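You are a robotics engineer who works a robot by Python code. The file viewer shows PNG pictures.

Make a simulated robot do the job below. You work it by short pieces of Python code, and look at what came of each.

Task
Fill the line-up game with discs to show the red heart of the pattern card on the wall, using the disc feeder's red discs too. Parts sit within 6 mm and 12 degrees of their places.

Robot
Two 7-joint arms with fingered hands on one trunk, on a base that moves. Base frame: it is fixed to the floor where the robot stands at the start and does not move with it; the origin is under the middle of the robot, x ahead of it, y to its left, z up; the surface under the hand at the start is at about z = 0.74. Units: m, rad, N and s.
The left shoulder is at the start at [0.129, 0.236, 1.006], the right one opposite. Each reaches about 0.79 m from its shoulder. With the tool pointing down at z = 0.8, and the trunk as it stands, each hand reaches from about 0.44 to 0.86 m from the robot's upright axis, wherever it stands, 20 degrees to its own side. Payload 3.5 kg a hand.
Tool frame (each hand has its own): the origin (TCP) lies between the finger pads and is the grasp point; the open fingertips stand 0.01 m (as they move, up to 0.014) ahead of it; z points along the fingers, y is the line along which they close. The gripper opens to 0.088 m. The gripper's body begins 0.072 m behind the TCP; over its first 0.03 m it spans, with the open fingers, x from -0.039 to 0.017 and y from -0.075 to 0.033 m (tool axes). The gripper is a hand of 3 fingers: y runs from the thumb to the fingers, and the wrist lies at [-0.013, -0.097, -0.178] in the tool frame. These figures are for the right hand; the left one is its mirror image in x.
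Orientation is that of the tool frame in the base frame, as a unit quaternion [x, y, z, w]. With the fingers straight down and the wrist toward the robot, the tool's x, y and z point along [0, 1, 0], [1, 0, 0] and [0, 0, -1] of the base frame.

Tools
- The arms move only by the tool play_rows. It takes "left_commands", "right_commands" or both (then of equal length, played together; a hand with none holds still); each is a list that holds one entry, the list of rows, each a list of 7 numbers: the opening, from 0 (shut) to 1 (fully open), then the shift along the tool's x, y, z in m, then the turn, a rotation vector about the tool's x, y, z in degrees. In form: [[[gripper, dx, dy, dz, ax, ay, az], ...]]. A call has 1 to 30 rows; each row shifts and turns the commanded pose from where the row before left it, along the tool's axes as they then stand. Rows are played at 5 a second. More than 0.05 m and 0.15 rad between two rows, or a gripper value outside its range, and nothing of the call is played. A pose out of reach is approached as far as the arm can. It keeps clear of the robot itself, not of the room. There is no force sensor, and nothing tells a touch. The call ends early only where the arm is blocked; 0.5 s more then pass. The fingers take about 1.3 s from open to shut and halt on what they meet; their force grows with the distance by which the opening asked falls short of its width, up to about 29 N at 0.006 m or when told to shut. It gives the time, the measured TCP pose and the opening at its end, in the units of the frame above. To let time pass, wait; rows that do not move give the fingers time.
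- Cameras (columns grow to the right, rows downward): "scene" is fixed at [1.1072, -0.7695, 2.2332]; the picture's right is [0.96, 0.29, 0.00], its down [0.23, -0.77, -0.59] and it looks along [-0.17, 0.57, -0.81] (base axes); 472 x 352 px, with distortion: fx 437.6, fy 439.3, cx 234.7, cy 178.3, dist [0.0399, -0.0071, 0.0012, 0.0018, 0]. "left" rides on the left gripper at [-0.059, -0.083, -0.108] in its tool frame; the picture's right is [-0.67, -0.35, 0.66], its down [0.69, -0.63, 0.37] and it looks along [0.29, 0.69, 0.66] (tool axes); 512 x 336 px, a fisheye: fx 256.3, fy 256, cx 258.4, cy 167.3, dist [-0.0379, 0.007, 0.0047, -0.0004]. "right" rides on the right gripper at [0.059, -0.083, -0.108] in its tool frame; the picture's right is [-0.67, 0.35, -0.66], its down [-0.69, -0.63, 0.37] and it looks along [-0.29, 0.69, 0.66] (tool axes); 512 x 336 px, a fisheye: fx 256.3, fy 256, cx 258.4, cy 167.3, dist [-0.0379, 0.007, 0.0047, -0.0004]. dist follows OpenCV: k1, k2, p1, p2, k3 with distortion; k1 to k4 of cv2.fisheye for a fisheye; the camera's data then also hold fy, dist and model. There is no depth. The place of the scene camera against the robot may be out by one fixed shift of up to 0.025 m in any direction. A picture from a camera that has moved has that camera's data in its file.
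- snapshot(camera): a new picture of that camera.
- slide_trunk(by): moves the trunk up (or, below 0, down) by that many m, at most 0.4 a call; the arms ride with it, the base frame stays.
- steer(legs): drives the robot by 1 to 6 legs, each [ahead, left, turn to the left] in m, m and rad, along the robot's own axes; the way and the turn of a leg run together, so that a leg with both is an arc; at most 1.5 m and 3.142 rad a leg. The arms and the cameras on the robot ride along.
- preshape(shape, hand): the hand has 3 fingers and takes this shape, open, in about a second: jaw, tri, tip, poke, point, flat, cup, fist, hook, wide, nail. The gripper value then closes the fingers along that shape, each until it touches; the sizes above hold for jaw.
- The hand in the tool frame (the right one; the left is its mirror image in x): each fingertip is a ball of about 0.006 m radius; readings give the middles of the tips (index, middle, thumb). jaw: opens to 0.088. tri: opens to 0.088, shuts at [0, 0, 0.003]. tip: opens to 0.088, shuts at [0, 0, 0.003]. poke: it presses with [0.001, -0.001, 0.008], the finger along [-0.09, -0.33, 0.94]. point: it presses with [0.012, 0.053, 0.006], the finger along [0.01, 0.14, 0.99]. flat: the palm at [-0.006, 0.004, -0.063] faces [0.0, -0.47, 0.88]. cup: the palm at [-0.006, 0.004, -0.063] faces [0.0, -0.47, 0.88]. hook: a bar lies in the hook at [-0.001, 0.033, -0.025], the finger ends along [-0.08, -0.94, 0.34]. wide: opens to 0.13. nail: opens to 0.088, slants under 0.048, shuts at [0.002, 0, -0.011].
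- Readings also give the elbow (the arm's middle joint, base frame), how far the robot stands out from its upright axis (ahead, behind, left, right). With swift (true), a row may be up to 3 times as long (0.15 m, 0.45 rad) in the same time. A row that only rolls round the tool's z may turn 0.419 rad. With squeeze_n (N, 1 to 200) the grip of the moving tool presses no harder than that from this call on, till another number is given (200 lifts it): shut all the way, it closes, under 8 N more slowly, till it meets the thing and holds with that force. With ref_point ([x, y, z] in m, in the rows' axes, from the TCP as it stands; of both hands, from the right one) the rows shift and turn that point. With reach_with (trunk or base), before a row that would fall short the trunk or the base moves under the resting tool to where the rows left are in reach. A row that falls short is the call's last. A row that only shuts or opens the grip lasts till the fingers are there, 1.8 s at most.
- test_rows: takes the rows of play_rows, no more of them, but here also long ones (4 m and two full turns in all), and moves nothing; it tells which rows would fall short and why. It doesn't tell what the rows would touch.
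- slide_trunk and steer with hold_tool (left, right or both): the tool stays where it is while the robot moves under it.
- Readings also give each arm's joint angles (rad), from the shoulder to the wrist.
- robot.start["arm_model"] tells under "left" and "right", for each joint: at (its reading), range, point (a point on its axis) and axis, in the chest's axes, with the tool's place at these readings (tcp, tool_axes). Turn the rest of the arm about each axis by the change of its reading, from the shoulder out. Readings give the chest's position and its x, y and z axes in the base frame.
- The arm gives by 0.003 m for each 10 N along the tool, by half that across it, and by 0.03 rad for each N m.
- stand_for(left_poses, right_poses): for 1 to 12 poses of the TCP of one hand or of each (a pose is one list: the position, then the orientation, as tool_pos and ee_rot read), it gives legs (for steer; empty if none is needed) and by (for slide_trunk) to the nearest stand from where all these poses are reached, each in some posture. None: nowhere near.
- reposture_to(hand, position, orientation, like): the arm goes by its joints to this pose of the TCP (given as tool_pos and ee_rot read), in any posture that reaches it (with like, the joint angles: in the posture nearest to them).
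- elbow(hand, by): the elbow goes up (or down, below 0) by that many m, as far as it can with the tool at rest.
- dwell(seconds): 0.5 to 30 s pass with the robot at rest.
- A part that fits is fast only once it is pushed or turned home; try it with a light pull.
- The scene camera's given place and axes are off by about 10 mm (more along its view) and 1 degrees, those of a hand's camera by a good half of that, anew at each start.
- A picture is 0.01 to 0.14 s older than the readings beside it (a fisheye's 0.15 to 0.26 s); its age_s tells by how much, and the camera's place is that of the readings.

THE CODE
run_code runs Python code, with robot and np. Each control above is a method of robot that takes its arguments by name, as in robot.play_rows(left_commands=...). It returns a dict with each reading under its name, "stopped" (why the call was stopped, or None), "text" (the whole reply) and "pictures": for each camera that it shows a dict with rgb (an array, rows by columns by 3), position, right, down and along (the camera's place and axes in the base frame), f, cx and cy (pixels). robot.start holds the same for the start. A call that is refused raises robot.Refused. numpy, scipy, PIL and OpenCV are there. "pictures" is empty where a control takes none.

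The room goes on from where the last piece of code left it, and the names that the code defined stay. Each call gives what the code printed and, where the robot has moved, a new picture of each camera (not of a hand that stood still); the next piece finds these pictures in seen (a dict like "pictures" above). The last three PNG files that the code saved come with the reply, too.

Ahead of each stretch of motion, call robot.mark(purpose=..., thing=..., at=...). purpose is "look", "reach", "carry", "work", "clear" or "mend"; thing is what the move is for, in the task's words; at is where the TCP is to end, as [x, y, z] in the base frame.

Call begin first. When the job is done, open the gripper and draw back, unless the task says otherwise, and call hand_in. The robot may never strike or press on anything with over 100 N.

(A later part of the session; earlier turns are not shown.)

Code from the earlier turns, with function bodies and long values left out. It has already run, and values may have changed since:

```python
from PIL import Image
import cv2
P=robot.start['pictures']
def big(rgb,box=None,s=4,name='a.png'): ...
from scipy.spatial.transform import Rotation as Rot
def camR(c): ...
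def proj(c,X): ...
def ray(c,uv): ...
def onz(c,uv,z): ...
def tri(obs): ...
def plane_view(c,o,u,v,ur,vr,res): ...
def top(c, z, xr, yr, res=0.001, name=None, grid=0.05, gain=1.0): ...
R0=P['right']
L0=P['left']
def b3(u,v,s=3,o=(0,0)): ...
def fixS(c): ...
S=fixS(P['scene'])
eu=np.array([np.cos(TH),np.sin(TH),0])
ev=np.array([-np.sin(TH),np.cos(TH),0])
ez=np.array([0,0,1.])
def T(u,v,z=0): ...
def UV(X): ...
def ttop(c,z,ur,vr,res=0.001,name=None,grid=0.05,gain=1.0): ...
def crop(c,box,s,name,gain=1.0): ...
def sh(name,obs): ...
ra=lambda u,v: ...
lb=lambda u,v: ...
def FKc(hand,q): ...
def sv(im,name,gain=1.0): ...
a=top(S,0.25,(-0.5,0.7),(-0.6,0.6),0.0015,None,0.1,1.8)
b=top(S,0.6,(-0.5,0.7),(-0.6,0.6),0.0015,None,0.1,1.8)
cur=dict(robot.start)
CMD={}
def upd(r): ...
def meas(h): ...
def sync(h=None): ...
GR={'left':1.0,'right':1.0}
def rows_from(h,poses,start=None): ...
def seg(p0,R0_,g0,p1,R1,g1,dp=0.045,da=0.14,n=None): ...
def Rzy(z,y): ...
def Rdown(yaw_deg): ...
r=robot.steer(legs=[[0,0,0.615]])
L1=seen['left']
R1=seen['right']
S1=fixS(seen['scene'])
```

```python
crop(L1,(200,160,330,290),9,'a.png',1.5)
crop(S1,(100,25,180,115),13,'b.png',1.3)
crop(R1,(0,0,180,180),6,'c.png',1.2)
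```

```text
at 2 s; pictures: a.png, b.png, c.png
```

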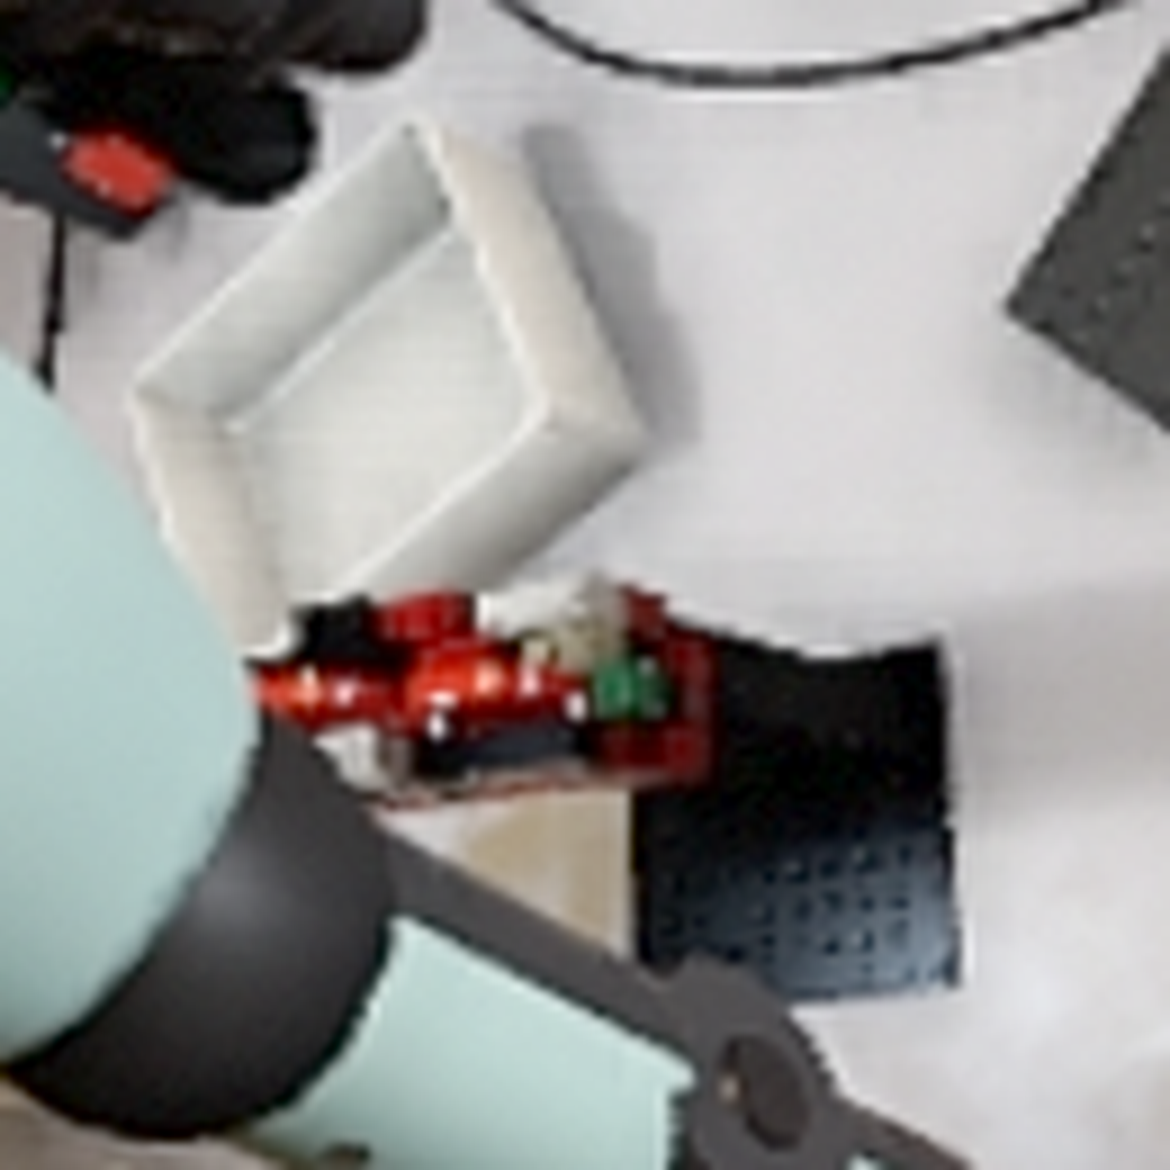

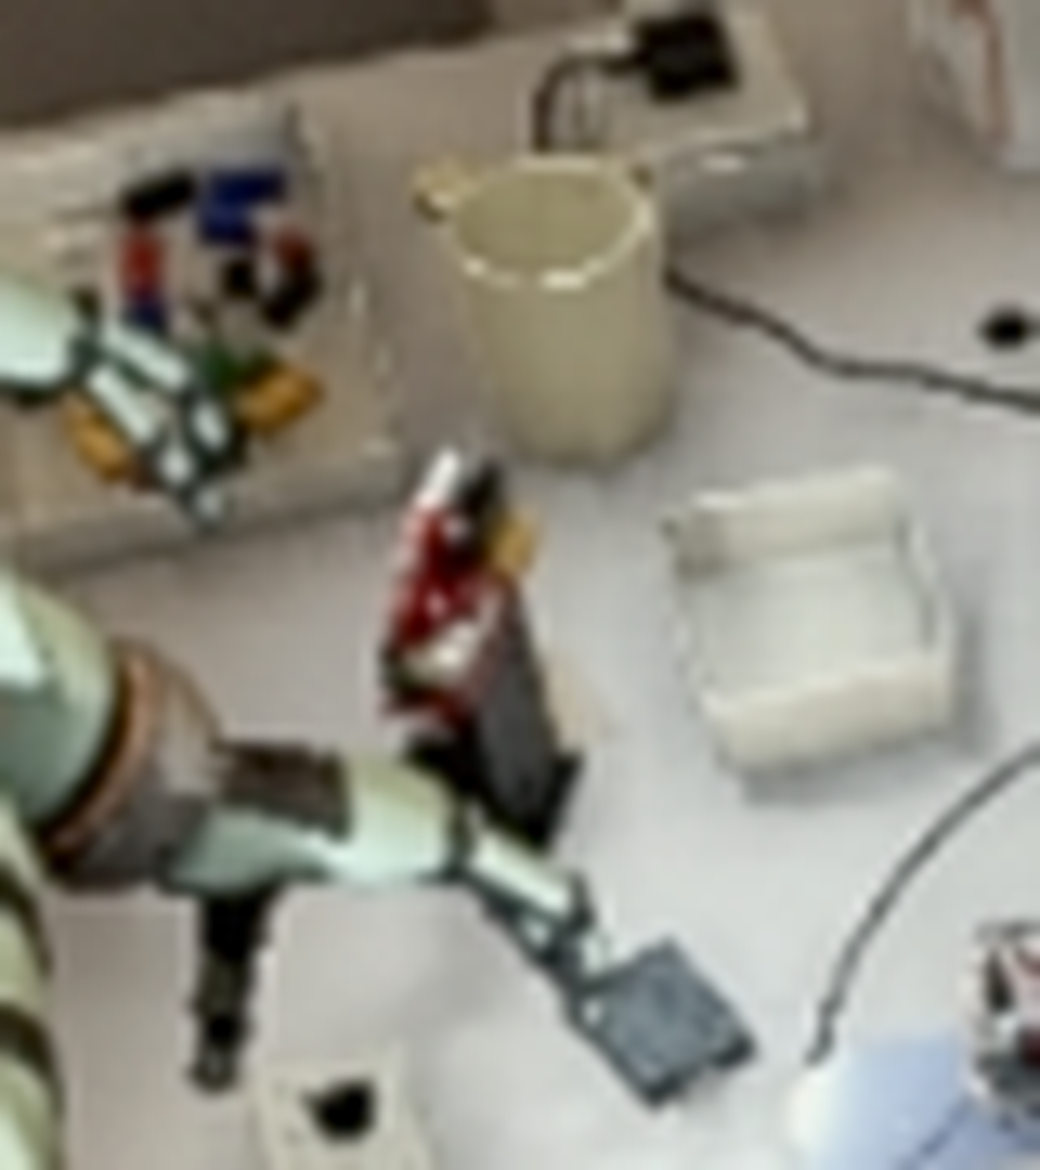

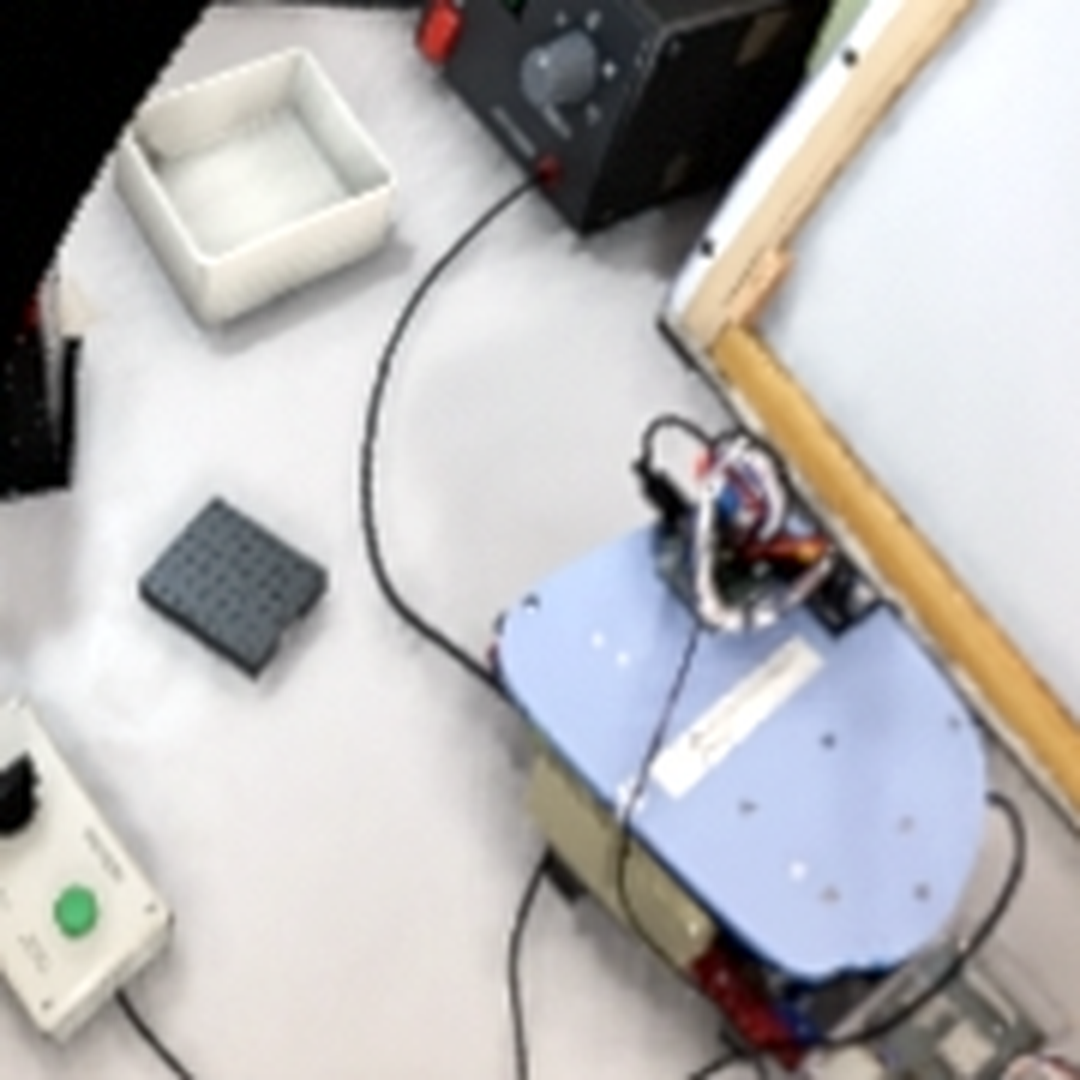

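```python
la=lambda u,v:(L1,b3(u,v,9,(200,160)));sb=lambda u,v:(S1,b3(u,v,13,(100,25)));rc_=lambda u,v:(R1,b3(u,v,6,(0,0)))
sh('tan',[la(570,650),sb(440,660)])
sh('red corner',[la(712,775),sb(390,712)])
sh('white box corner',[la(550,410),rc_(207,262)])
sh('white box corner',[la(550,410),sb(700,695)])
sh('white box corner2',[la(418,122),rc_(390,180)])
sh('white box corner2',[la(418,122),sb(945,645)])
sh('base corner',[la(945,640),rc_(72,485)])
sh('base corner',[la(945,640),sb(550,840)])
print(UV(L1['position']))
```

```text
tan [0.5082 0.3736 0.846 ] [array([2.6, 0.4]), array([ 0.2, -0.8])]
red corner [0.4852 0.3728 0.8259] [array([1.1, 0.1]), array([ 0.1, -0.3])]
white box corner [0.624  0.4066 0.7589] [array([0.4, 0.2]), array([ 0.1, -0.3])]
white box corner [0.5986 0.3893 0.789 ] [array([1. , 0.1]), array([ 0. , -0.4])]
white box corner2 [0.7176 0.4017 0.7635] [array([0.7, 0.2]), array([ 0.2, -0.6])]
white box corner2 [0.6928 0.389  0.7869] [array([ 0.8, -0. ]), array([-0. , -0.3])]
base corner [0.5357 0.3675 0.7184] [array([-0.2, -0.1]), array([-0. ,  0.2])]
base corner [0.5242 0.3581 0.7546] [array([-3.9, -1.7]), array([-0.9,  1.4])]
[0.31413809 0.20481226 1.1378    ]
at 2 s; pictures: none, as the robot has not moved
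```

```python
from scipy import ndimage as ndi
from scipy.optimize import least_squares
def tagcam(c,h,reading):
    c=dict(c);c['hand']=h
    if h!='scene': c['tp']=np.array(reading[h+'_tool_pos'],float);c['tR']=Rot.from_quat(reading[h+'_ee_rot'])
    return c
V={'L0':tagcam(L0,'left',robot.start),'R0':tagcam(R0,'right',robot.start),'L1':tagcam(L1,'left',cur),'R1':tagcam(R1,'right',cur),'S':tagcam(P['scene'],'scene',None)}
for k in('L0','L1','R0','R1'):
    c=V[k];print(k,np.round(c['tR'].inv().apply(c['position']-c['tp']),4),np.round(c['tR'].inv().apply(camR(c)),4).tolist())
def circfit(c,X0,z,kind='red',r0=0.016,show=None,res=0.00025,half=0.026):
    # fit a circle to the edge of a disc seen in the plane z
    o=np.array([X0[0],X0[1],z])
    im=plane_view(c,o,-ev,-eu,(-half,half),(-half,half),res).astype(float)
    if kind=='red': f=(im[...,0]-0.5*(im[...,1]+im[...,2]))/(im.sum(2)/3+30)
    elif kind=='creamT': f=(0.5*(im[...,0]+im[...,1])-im[...,2])/(im.sum(2)/3+30)
    else: f=im[...,0]/255
    f=ndi.gaussian_filter(f,2)
    n=f.shape[0];cx=half/res
    ang=np.linspace(0,2*np.pi,90,endpoint=False)
    def score(p):
        s=0
        a=ndi.map_coordinates(f,[cx+p[1]/res+(p[2]-0.001)/res*np.sin(ang),cx+p[0]/res+(p[2]-0.001)/res*np.cos(ang)],order=1,mode='nearest')
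        b=ndi.map_coordinates(f,[cx+p[1]/res+(p[2]+0.001)/res*np.sin(ang),cx+p[0]/res+(p[2]+0.001)/res*np.cos(ang)],order=1,mode='nearest')
        return -np.mean(np.sign(a-b)*np.sqrt(np.abs(a-b)))
    best=min(((score((a,b,r0)),a,b) for a in np.arange(-0.009,0.0091,0.001) for b in np.arange(-0.009,0.0091,0.001)))
    from scipy.optimize import minimize
    s=minimize(lambda p:score(p/1000),np.array([best[1],best[2],r0])*1000,method='Nelder-Mead',options=dict(initial_simplex=np.array([best[1],best[2],r0])*1000+np.vstack([np.zeros(3),np.eye(3)*0.5])))
    p=s.x/1000
    X=o-ev*p[0]-eu*p[1]
    im=im.astype(np.uint8).copy();cv2.circle(im,(int((cx+p[0]/res)*16),int((cx+p[1]/res)*16)),int(p[2]/res*16),(0,255,255),1,cv2.LINE_AA,4)
    return X,p[2],im
G={'redA':(0.432,-0.206,'red',0.738),'redB':(0.565,-0.65,'red',0.738),'redC':(0.388,0.088,'red',0.738),'crA':(0.395,-0.705,'creamT',0.738),
't1':(0.458,-0.085,'red',0.74),'t2':(0.421,-0.093,'red',0.74),'t3':(0.448,-0.05,'red',0.74),'t4':(0.412,-0.058,'red',0.74),'t5':(0.438,-0.015,'red',0.74),'t6':(0.402,-0.023,'red',0.74),
'c1':(0.443,-0.291,'cream',0.748),'c2':(0.440,-0.327,'cream',0.748),'c3':(0.407,-0.289,'cream',0.748),'c4':(0.404,-0.325,'cream',0.748),'c5':(0.371,-0.287,'cream',0.748),'c6':(0.367,-0.324,'cream',0.748)}
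vis={'L0':'redA t1 t2 t3 t4 t5 t6 c1 c2 c3 c4 c5 c6','R0':'redA redB crA c1 c2 c3 c4 c5 c6','L1':'redC t5 t3 t1 t6','R1':'redA redB redC t1 t2 t3 t4 t5 t6 c1 c2 c3','S':' '.join(G)}
OBS=[];rowsim=[]
for k,names in vis.items():
    c=V[k] if k!='S' else S;ims=[]
    for n in names.split():
        u,v,kind,z=G[n];X0=T(u,v,z)
        if k=='S':
            X0=X0+ (T(-0.003,0.002) if v>-0.25 else T(0,0))
        X,rad,im=circfit(c,X0,z,kind)
        OBS.append((k,n,proj(c,X)[0],0.3));ims.append(cv2.resize(im,(104,104)))
        print(k,n,np.round(UV(X),4),round(rad,4))
    ims+= [np.zeros((104,104,3),np.uint8)]*(16-len(ims));rowsim.append(np.hstack(ims))
Image.fromarray(np.vstack(rowsim)).save('a.png')
```

```text
L0 [-0.0587 -0.083  -0.1072] [[-0.6696, -0.3465, 0.6569], [0.6849, -0.6303, 0.3658], [0.2873, 0.6948, 0.6593]]
L1 [-0.0576 -0.0816 -0.1088] [[-0.6696, -0.348, 0.6562], [0.6848, -0.6312, 0.364], [0.2875, 0.6931, 0.661]]
R0 [ 0.0586 -0.0824 -0.1075] [[-0.6702, 0.3458, -0.6566], [-0.6854, -0.6277, 0.3688], [-0.2847, 0.6974, 0.6578]]
R1 [ 0.0569 -0.0822 -0.1042] [[-0.6722, 0.3482, -0.6535], [-0.6846, -0.6285, 0.3692], [-0.2822, 0.6956, 0.6608]]
L0 redA [ 0.4275 -0.2033  0.738 ] 0.0163
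L0 t1 [ 0.4483 -0.078   0.74  ] 0.0164
L0 t2 [ 0.4128 -0.0866  0.74  ] 0.0165
L0 t3 [ 0.4415 -0.0419  0.74  ] 0.0167
L0 t4 [ 0.4054 -0.0548  0.74  ] 0.0165
L0 t5 [ 0.4304 -0.0065  0.74  ] 0.0169
L0 t6 [ 0.3931 -0.0155  0.74  ] 0.0165
L0 c1 [ 0.4418 -0.2906  0.748 ] 0.016
L0 c2 [ 0.4392 -0.3267  0.748 ] 0.0166
L0 c3 [ 0.4056 -0.2882  0.748 ] 0.0165
L0 c4 [ 0.4027 -0.325   0.748 ] 0.0166
L0 c5 [ 0.3692 -0.2863  0.748 ] 0.0164
L0 c6 [ 0.3634 -0.3243  0.748 ] 0.0165
R0 redA [ 0.4316 -0.2068  0.738 ] 0.015
R0 redB [ 0.5683 -0.6552  0.738 ] 0.014
R0 crA [ 0.3934 -0.7103  0.738 ] 0.0174
R0 c1 [ 0.4444 -0.2921  0.748 ] 0.0162
R0 c2 [ 0.4417 -0.3279  0.748 ] 0.016
R0 c3 [ 0.409  -0.2901  0.748 ] 0.016
R0 c4 [ 0.4062 -0.3257  0.748 ] 0.016
R0 c5 [ 0.3737 -0.2882  0.748 ] 0.016
R0 c6 [ 0.3682 -0.3254  0.748 ] 0.0162
L1 redC [0.384  0.0882 0.738 ] 0.0162
L1 t5 [ 0.4343 -0.0179  0.74  ] 0.0162
L1 t3 [ 0.4447 -0.0545  0.74  ] 0.0158
L1 t1 [ 0.4563 -0.0934  0.74  ] 0.0165
L1 t6 [ 0.3977 -0.0271  0.74  ] 0.0161
R1 redA [ 0.4352 -0.2031  0.738 ] 0.0153
R1 redB [ 0.5699 -0.6451  0.738 ] 0.0143
R1 redC [0.3916 0.0867 0.738 ] 0.0146
R1 t1 [ 0.4633 -0.0848  0.74  ] 0.0157
R1 t2 [ 0.4208 -0.0896  0.74  ] 0.0165
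R1 t3 [ 0.4502 -0.0469  0.74  ] 0.0168
R1 t4 [ 0.407  -0.0562  0.74  ] 0.0152
R1 t5 [ 0.4392 -0.0116  0.74  ] 0.0166
R1 t6 [ 0.4015 -0.0217  0.74  ] 0.0169
R1 c1 [ 0.4486 -0.2858  0.748 ] 0.0158
R1 c2 [ 0.4456 -0.3215  0.748 ] 0.0161
R1 c3 [ 0.4133 -0.2842  0.748 ] 0.0159
S redA [ 0.4277 -0.2004  0.738 ] 0.0129
S redB [ 0.5656 -0.6482  0.738 ] 0.0156
S redC [0.3831 0.0903 0.738 ] 0.0136
S crA [ 0.3937 -0.7046  0.738 ] 0.0185
S t1 [ 0.4518 -0.0719  0.74  ] 0.0167
S t2 [ 0.4122 -0.088   0.74  ] 0.0129
S t3 [ 0.445  -0.0457  0.74  ] 0.0154
S t4 [ 0.4026 -0.0564  0.74  ] 0.0159
S t5 [ 0.4379 -0.0127  0.74  ] 0.0149
S t6 [ 0.3946 -0.0192  0.74  ] 0.018
S c1 [ 0.4425 -0.2884  0.748 ] 0.0158
S c2 [ 0.4401 -0.3245  0.748 ] 0.0156
S c3 [ 0.4071 -0.2868  0.748 ] 0.0159
S c4 [ 0.404  -0.3233  0.748 ] 0.0152
S c5 [ 0.3715 -0.2855  0.748 ] 0.0158
S c6 [ 0.3671 -0.3222  0.748 ] 0.0153
at 2 s; pictures: a.png
```

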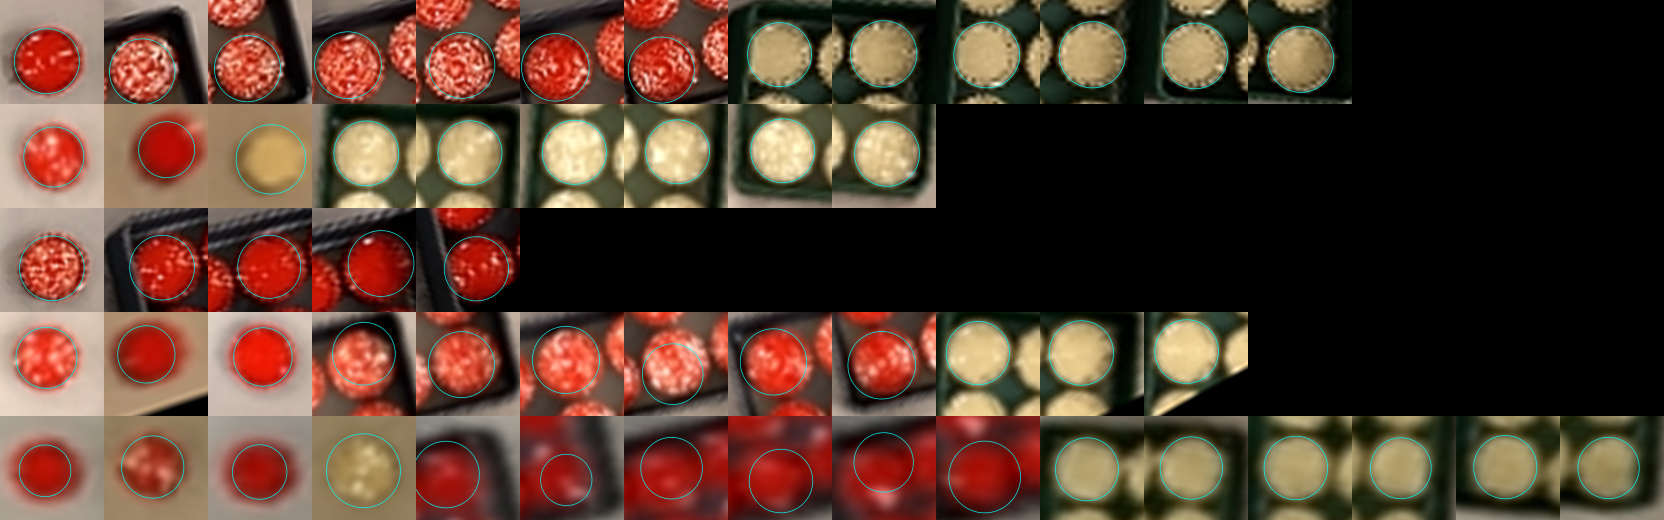

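```python
MS={'left':[],'right':[]}
def addmount(h,c,r):
    tp=np.array(r[h+'_tool_pos'],float);tR=Rot.from_quat(r[h+'_ee_rot'])
    MS[h].append((tR.inv().apply(c['position']-tp),tR.inv()*Rot.from_matrix(camR(c).T)))
addmount('left',L0,robot.start);addmount('right',R0,robot.start);addmount('left',L1,cur);addmount('right',R1,cur)
Mx=np.diag([-1.,1,1])
def mount_est():
    ps=[p for p,_ in MS['right']]+[Mx@p for p,_ in MS['left']]
    Rs=[R for _,R in MS['right']]+[Rot.from_matrix(Mx@R.as_matrix()@Mx) for _,R in MS['left']]
    return np.mean(ps,0),Rot.concatenate(Rs).mean()
_,MR=mount_est()
MOUNT={'right':(np.array([0.0587,-0.083,-0.1077]),MR),'left':(np.array([-0.0587,-0.083,-0.1077]),Rot.from_matrix(Mx@MR.as_matrix()@Mx))}
print(np.round(MR.as_matrix().T,4))
def toolfromcam(h,c):
    mp,mR=MOUNT[h];R=Rot.from_matrix(camR(c).T)*mR.inv()
    return np.array(c['position'])-R.apply(mp),R
LAST={'left':L1,'right':R1,'scene':P['scene']}
def sync(h=None):
    for k in ([h] if h else ['left','right']):
        LAST[k]=robot.snapshot(camera=k)['pictures'][k];CMD[k]=toolfromcam(k,LAST[k])
sync()
for h in CMD: print(h,np.round(UV(CMD[h][0]),4),np.round(UV(CMD[h][1].as_matrix().T),4).tolist())
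def report(h):
    p,R=toolfromcam(h,LAST[h]);cp,cR=CMD[h]
    print(h,'at',np.round(UV(p),4),'err mm',np.round(UV(p-cp)*1000,1),'deg',np.round(np.degrees(UV((R*cR.inv()).as_rotvec())),2),'open',cur[h+'_opening'],'q',cur[h+'_joint angles'],'t',cur['clock'])
def play(h,poses,test=False,**kw):
    rows=rows_from(h,poses)
    if test: return robot.test_rows(**{h+'_commands':[rows]})['text']
    r=robot.play_rows(**{h+'_commands':[rows]},**kw);upd(r)
    for k,c in r['pictures'].items(): LAST[k]=c
    if h in r['pictures']: addmount(h,r['pictures'][h],r)
    CMD[h]=(poses[-1][0],poses[-1][1]);GR[h]=poses[-1][2]
    if r['stopped']: print('STOPPED',r['stopped']);print(r['text'])
    report(h);return r
def line(h,p,R=None,g=None,**k):
    p0,R0_=CMD[h];return seg(p0,R0_,GR[h],np.array(p),R if R is not None else R0_,GR[h] if g is None else g,**k)
def mark(purpose,thing,at): robot.mark(purpose=purpose,thing=thing,at=[float(x) for x in at])
ps=line('left',T(0.495,0.40,0.97),Rdown(-30),dp=0.03,da=0.1)
print(play('left',ps,test=True))
```

```text
[[-0.6704  0.3471 -0.6558]
 [-0.6849 -0.6294  0.367 ]
 [-0.2854  0.6952  0.6597]]
left [0.3963 0.2641 1.0298] [[-0.0064, 1.0, 0.001], [1.0, 0.0064, -0.0044], [-0.0044, 0.001, -1.0]]
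right [ 0.4568 -0.1066  1.133 ] [[-0.0084, 1.0, -0.0002], [1.0, 0.0084, -0.0028], [-0.0028, -0.0002, -1.0]]
every row is in reach
left fingertips at the last pose, as now bent (base frame): [[0.218, 0.612, 0.969], [0.218, 0.626, 0.968], [0.119, 0.608, 0.97]]
at 2 s; pictures: scene
```

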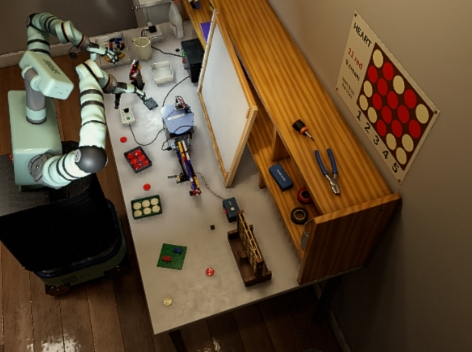

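```python
mark('reach',"disc feeder's red disc",ps[-1][0])
r=play('left',ps)
V['L2']=LAST['left'];V['L2']['hand']='left'
big(LAST['left']['rgb'],None,3,'a.png')
```

```text
left at [0.3963 0.2641 1.0298] err mm [ -98.7 -135.9   59.8] deg [ 0.12  0.23 30.37] open 0.088 q [1.433, 2.059, -0.939, 1.901, 2.466, -1.178, 0.056] t 4.5
at 5 s; pictures: scene, left, a.png
```

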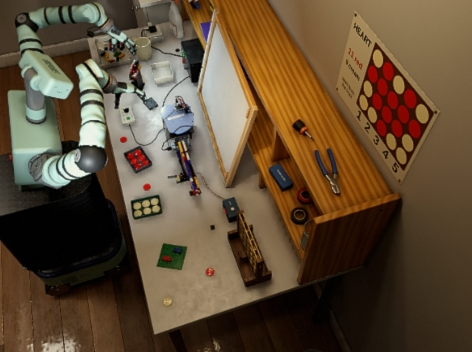

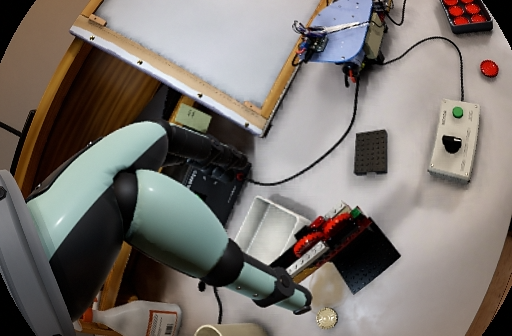

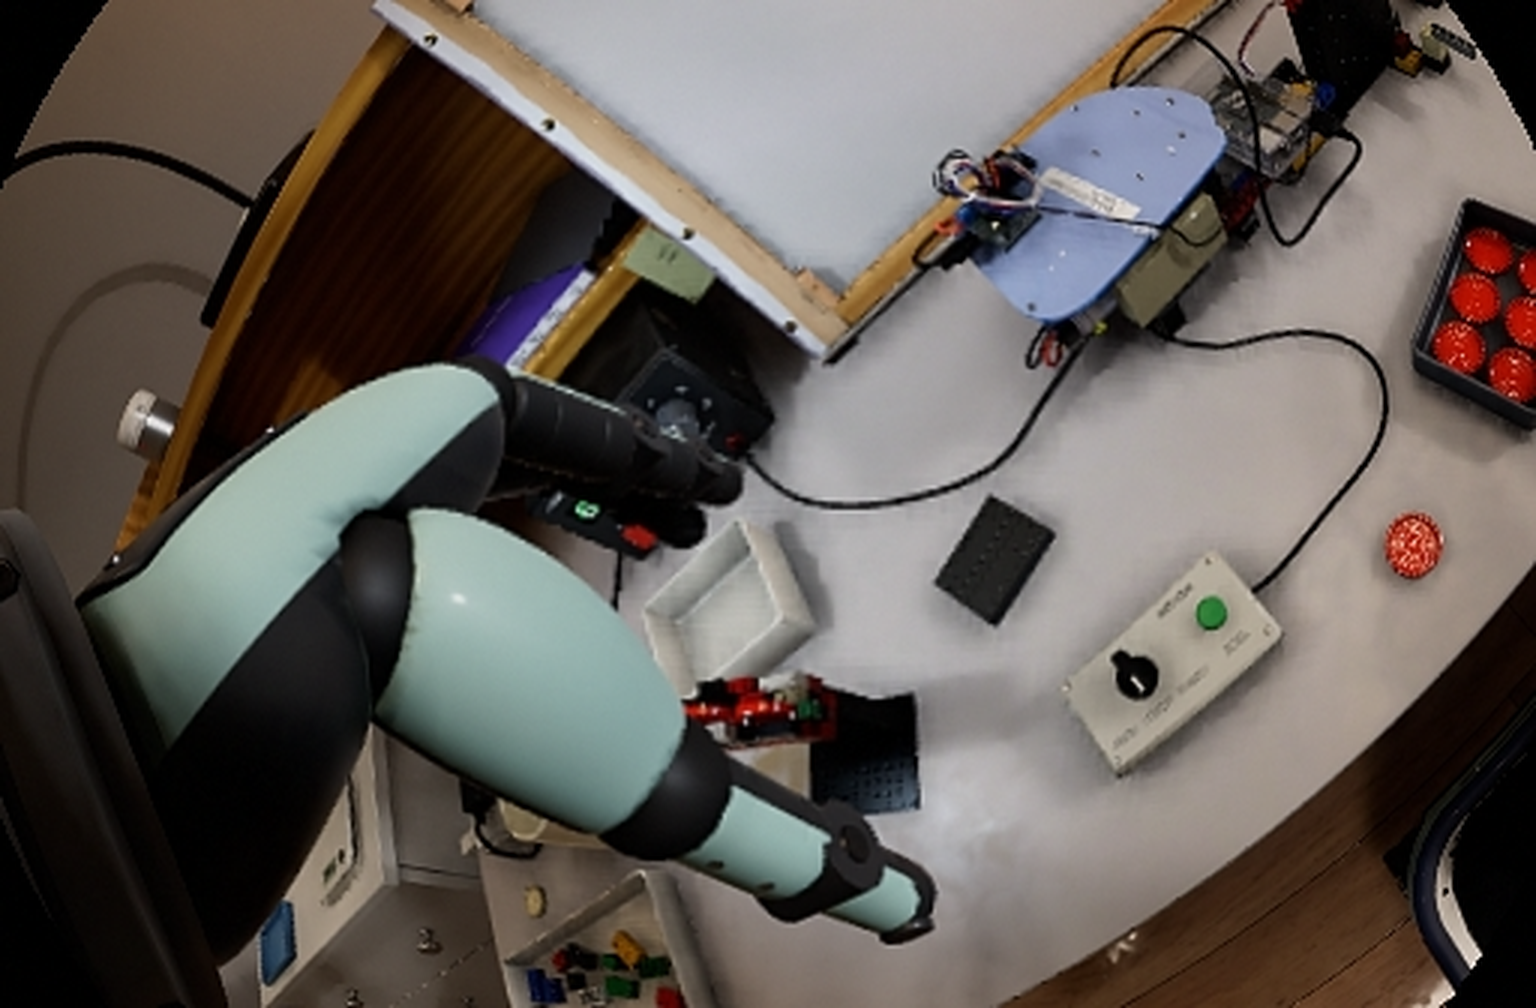

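```python
def snap(h):
    r=robot.snapshot(camera=h);c=r['pictures'][h];c['hand']=h;LAST[h]=c;return c
def play(h,poses,test=False,**kw):
    rows=rows_from(h,poses)
    if test: return robot.test_rows(**{h+'_commands':[rows]})['text']
    r=robot.play_rows(**{h+'_commands':[rows]},**kw);upd(r)
    c=snap(h);addmount(h,c,r)
    CMD[h]=(poses[-1][0],poses[-1][1]);GR[h]=poses[-1][2]
    if r['stopped']: print('STOPPED',r['stopped']);print(r['text'])
    report(h);return r
print(r['text'],r['pictures'].keys())
V['L2']=snap('left');report('left');L2=V['L2']
print(seen['left']['position'],L2['position'],L2['age_s'])
crop(L2,(260,180,420,336),7,'a.png',1.6)
ttop(L2,0.765,(0.38,0.49),(0.15,0.30),0.00015,'b.png',0,1.0);
```

```text
clock: 4.5
left_tool_pos: [0.1696, 0.6131, 0.9697]
left_ee_rot: [0.67, 0.743, 0.0, 0.002]
left_opening: 0.088
left_shape: jaw
left_fingertips: [[-0.0045, 0.049, 0.0018], [0.0089, 0.05, 0.0031], [-0.0008, -0.0498, 0.001]]
left_joint angles: [1.433, 2.059, -0.939, 1.901, 2.466, -1.178, 0.056]
left_elbow: [-0.1933, 0.496, 1.1211]
right_tool_pos: [0.4316, 0.1799, 1.1369]
right_ee_rot: [0.454, 0.891, -0.002, 0.001]
right_opening: 0.0877
right_shape: jaw
right_fingertips: [[0.0053, 0.0494, 0.0018], [-0.0091, 0.0502, 0.0035], [-0.0003, -0.0498, 0.001]]
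right_joint angles: [2.637, 1.218, -1.354, 1.932, 2.484, -2.049, 1.986]
right_elbow: [0.4638, -0.1427, 1.2284]
left joints allow a turn about the tool's z of: [0.524, -1.745]
trunk travel left (down, up): [-0.1, 0.355]
robot x, y, heading: [0.0021, -0.002, 0.628]
stands out: [0.56, 0.249, 0.587, 0.447]
chest position: [0.0579, 0.0418, 1.0101]
chest axes: [[0.766, 0.5544, -0.3254], [-0.5866, 0.8099, -0.001], [0.263, 0.1916, 0.9456]] dict_keys([])
left at [0.4938 0.3992 0.9716] err mm [-1.2 -0.8  1.6] deg [-0.03  0.07  0.09] open 0.088 q [1.433, 2.059, -0.939, 1.901, 2.466, -1.178, 0.056] t 4.5
[0.0924 0.5455 1.0794] [0.0924 0.5455 1.0794] 0.238
at 5 s; pictures: a.png, b.png
```

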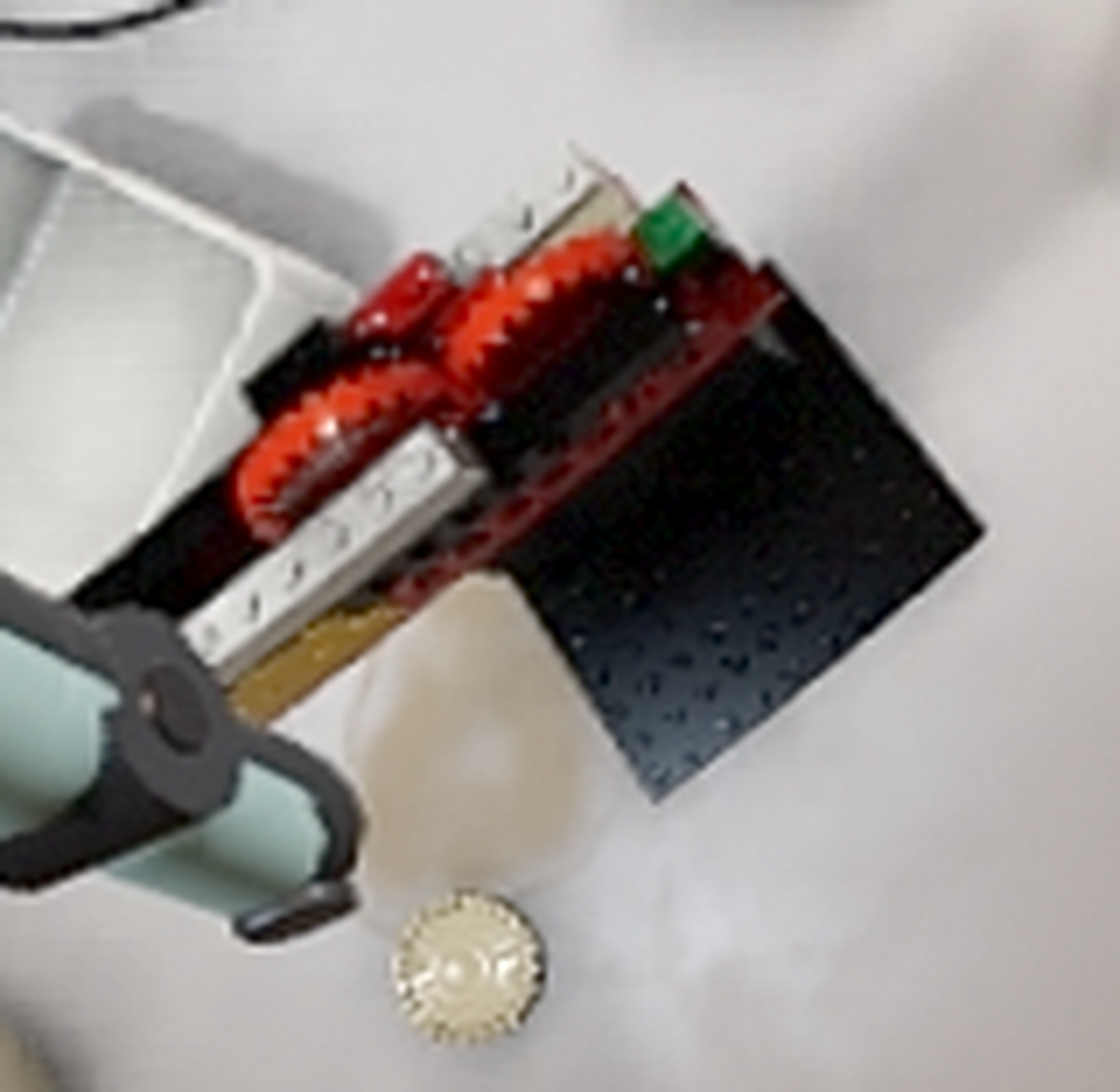

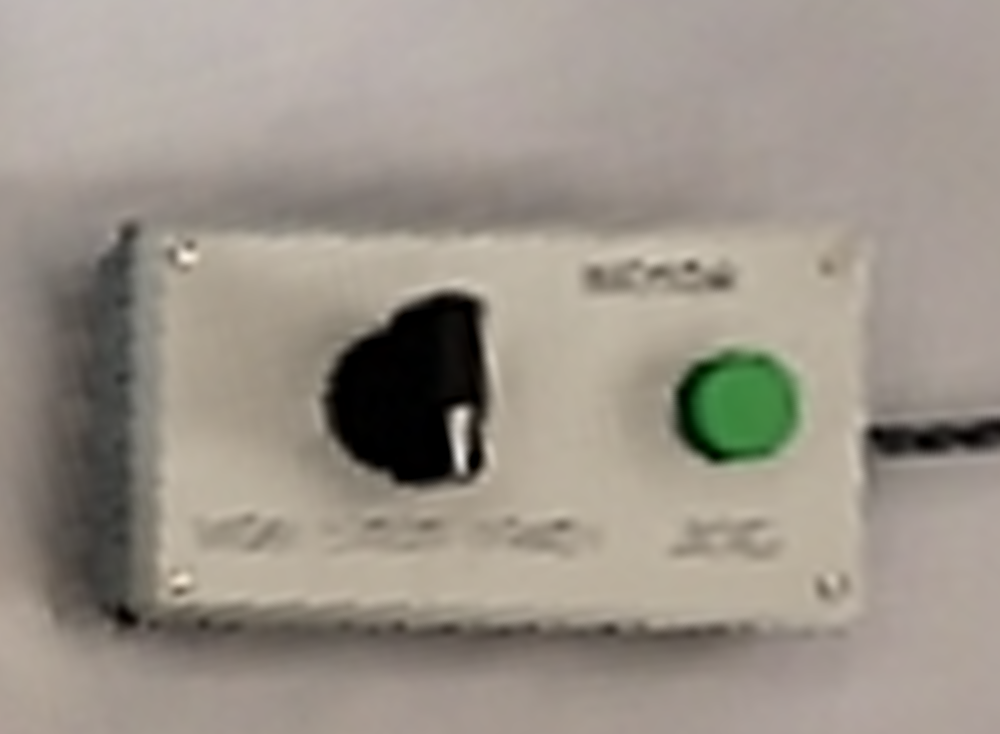

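```python
crop(L0,(412,62,492,128),16,'a.png',1.8)
S2=fixS(seen['scene'])
crop(S2,(122,185,172,228),22,'b.png',1.8)
crop(R1,(150,285,235,336),15,'c.png',1.8)
```

```text
at 5 s; pictures: a.png, b.png, c.png
```

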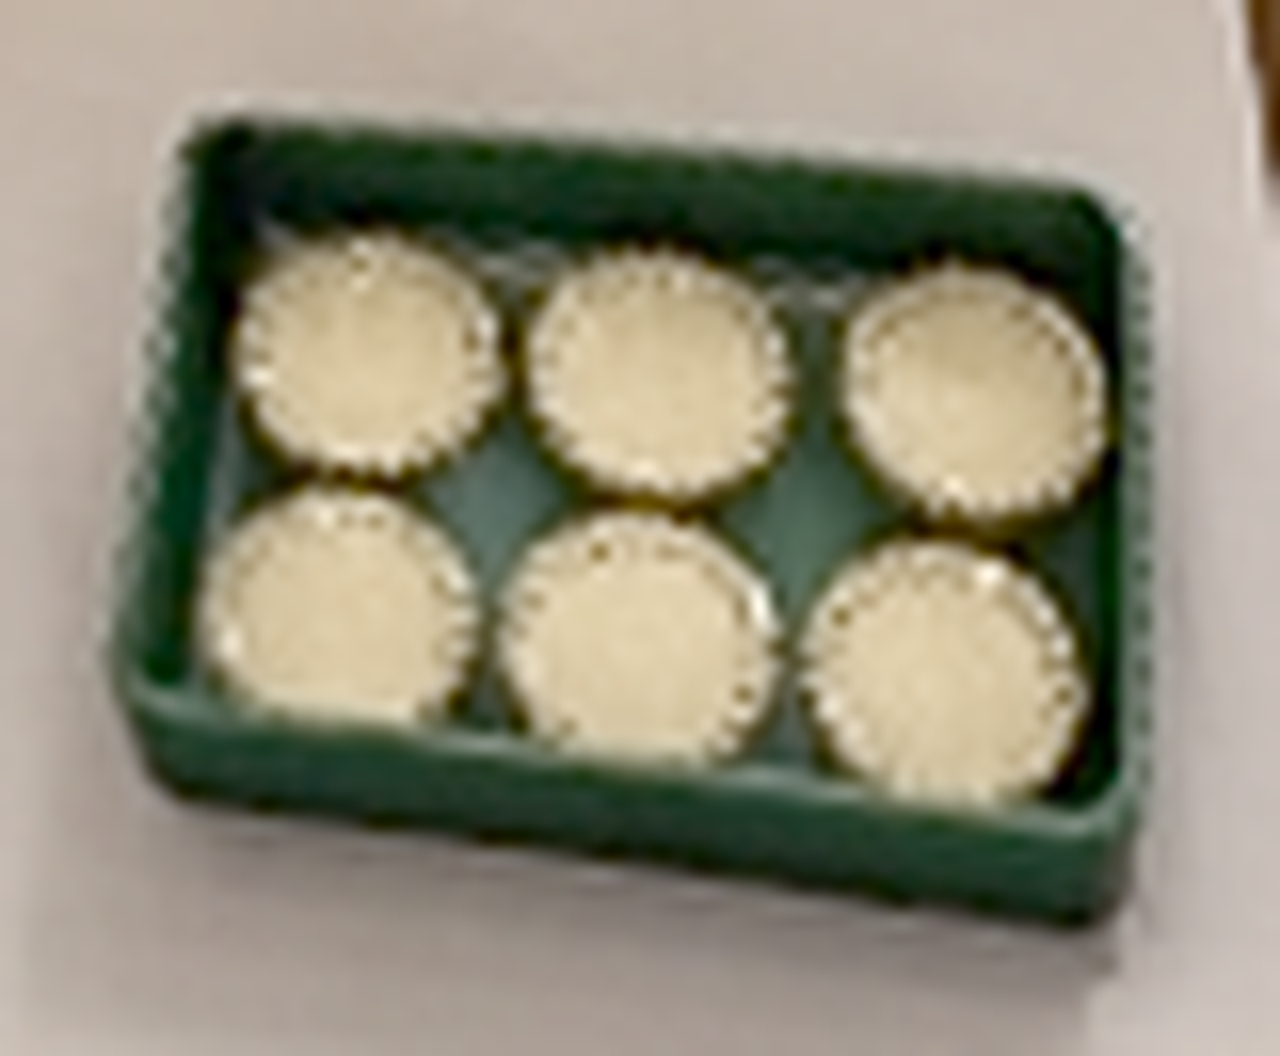

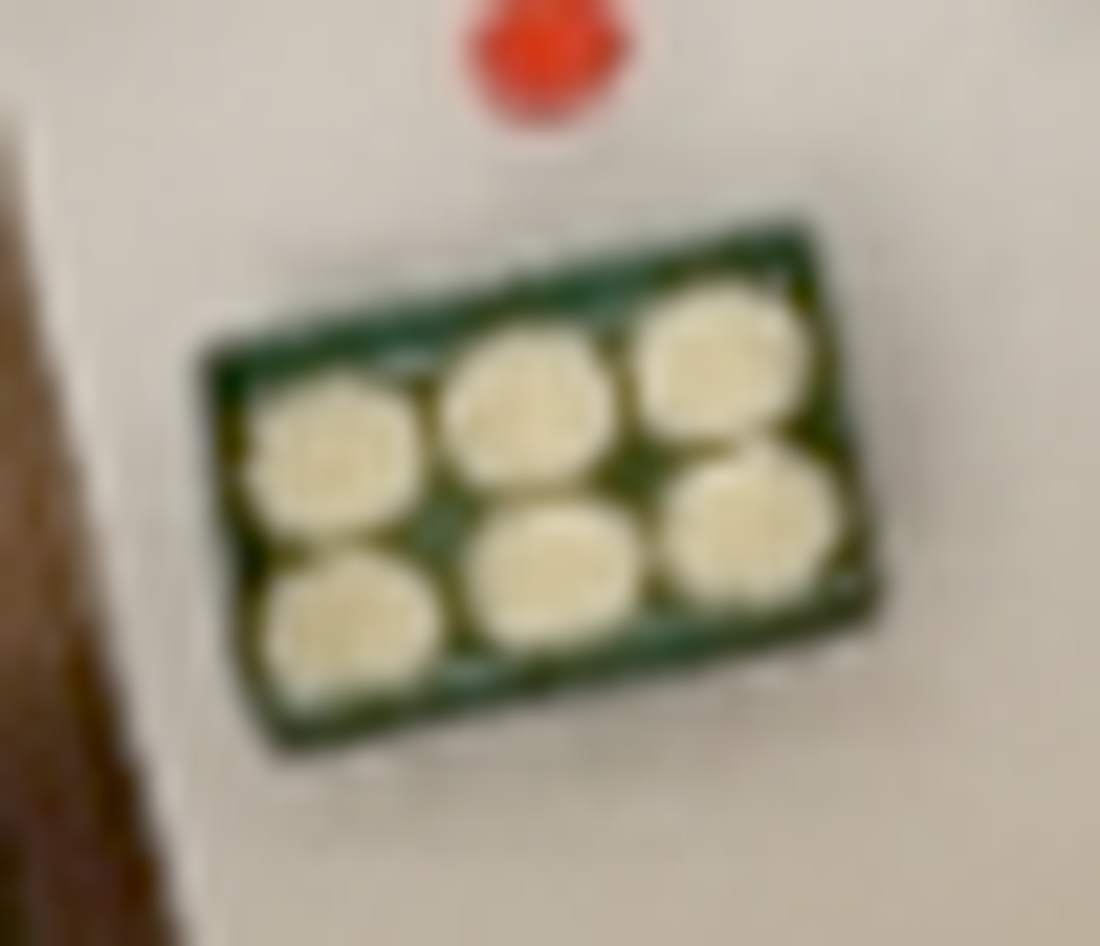

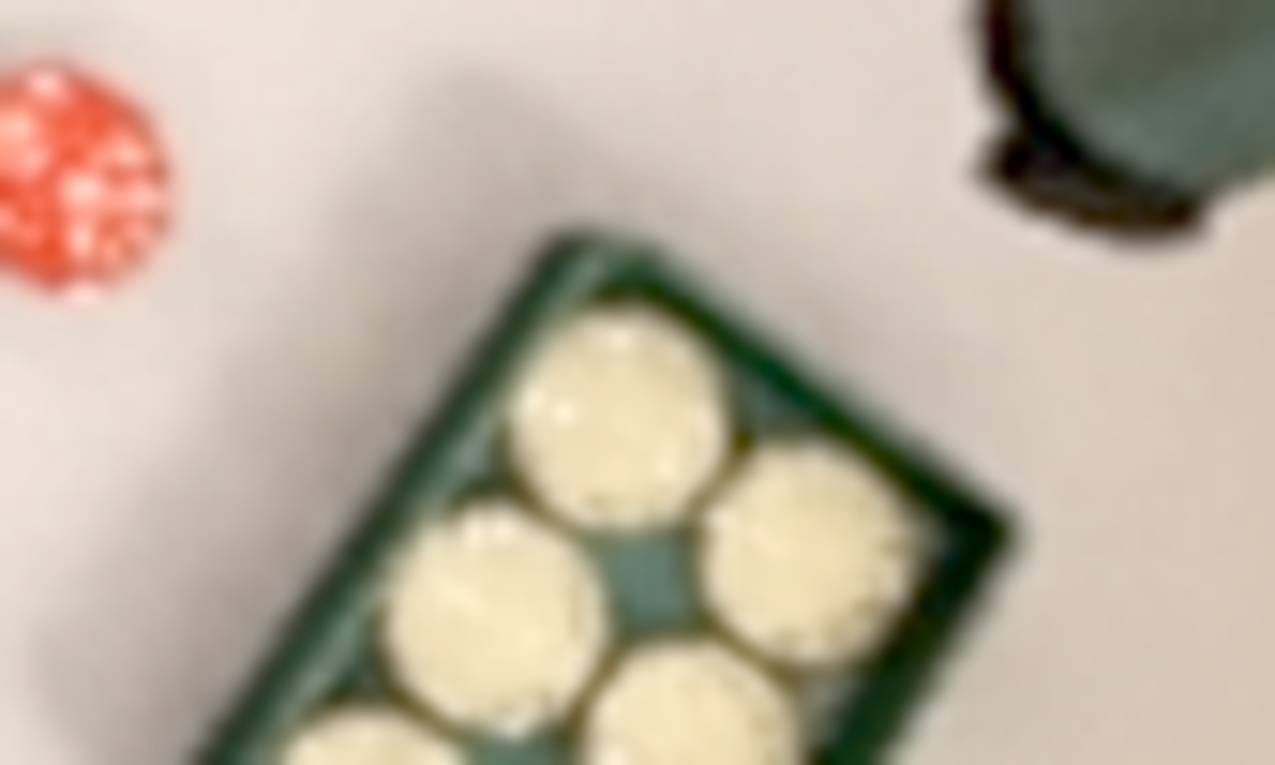

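```python
V['R1']['hand']='right'
def gray(im): return cv2.cvtColor(im,cv2.COLOR_RGB2GRAY).astype(np.float32)
def patch(c,X,n=ez,half=0.012,res=0.0006,a=None):
    a=-ev if a is None else a; b=np.cross(a,n)
    return plane_view(c,X,a,b,(-half,half+res/2),(-half,half+res/2),res),a,b
def match(cr,X,c,half=0.012,search=0.012,res=0.0006,n=ez,a=None,Xc=None):
    t,a,b=patch(cr,X,n,half,res,a);Xc=X if Xc is None else Xc
    s,_,_=patch(c,Xc,n,half+search,res,a)
    m=cv2.matchTemplate(cv2.GaussianBlur(gray(s),(0,0),1),cv2.GaussianBlur(gray(t),(0,0),1),cv2.TM_CCOEFF_NORMED)
    j,i=np.unravel_index(m.argmax(),m.shape)
    if min(i,j)==0 or i==m.shape[1]-1 or j==m.shape[0]-1: return None,0
    di=0.5*(m[j,i-1]-m[j,i+1])/(m[j,i-1]-2*m[j,i]+m[j,i+1]);dj=0.5*(m[j-1,i]-m[j+1,i])/(m[j-1,i]-2*m[j,i]+m[j+1,i])
    Y=Xc+a*((i+di)-(m.shape[1]-1)/2)*res+b*((j+dj)-(m.shape[0]-1)/2)*res
    return proj(c,Y)[0],float(m.max())
ims=[ttop(V[k],0.74,(0.3,0.8),(-0.15,0.6),0.0008,None,0.05) for k in('L1','L2','R1')]
ims.append(ttop(S2,0.74,(0.3,0.8),(-0.15,0.6),0.0008,None,0.05))
Image.fromarray(np.vstack([np.hstack(ims[:2]),np.hstack(ims[2:])])).save('a.png')
def overlay_tips(h,c,box,s,name,gain=1.8,extra=()):
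    im=np.clip(255*(c['rgb']/255.)**(1/gain),0,255).astype(np.uint8)
    im=np.array(Image.fromarray(im).crop(box).resize((int((box[2]-box[0])*s),int((box[3]-box[1])*s)),Image.LANCZOS))
    p,R=toolfromcam(h,c)
    for t in list(cur[h+'_fingertips']):
        X=p+R.apply(t);d=X-c['position'];d/=np.linalg.norm(d);a=np.cross(d,ez);a/=np.linalg.norm(a);b=np.cross(d,a)
        an=np.linspace(0,2*np.pi,40);q=proj(c,X+0.006*(np.outer(np.cos(an),a)+np.outer(np.sin(an),b)))
        q=(q+.5-box[:2])*s-.5;cv2.polylines(im,[(q*16).astype(np.int32)],True,(255,0,255),1,cv2.LINE_AA,4)
    Image.fromarray(im).save(name)
overlay_tips('left',L1,(180,120,330,330),5,'b.png')
overlay_tips('right',R0,(190,120,340,330),5,'c.png')
```

```text
at 5 s; pictures: a.png, b.png, c.png
```

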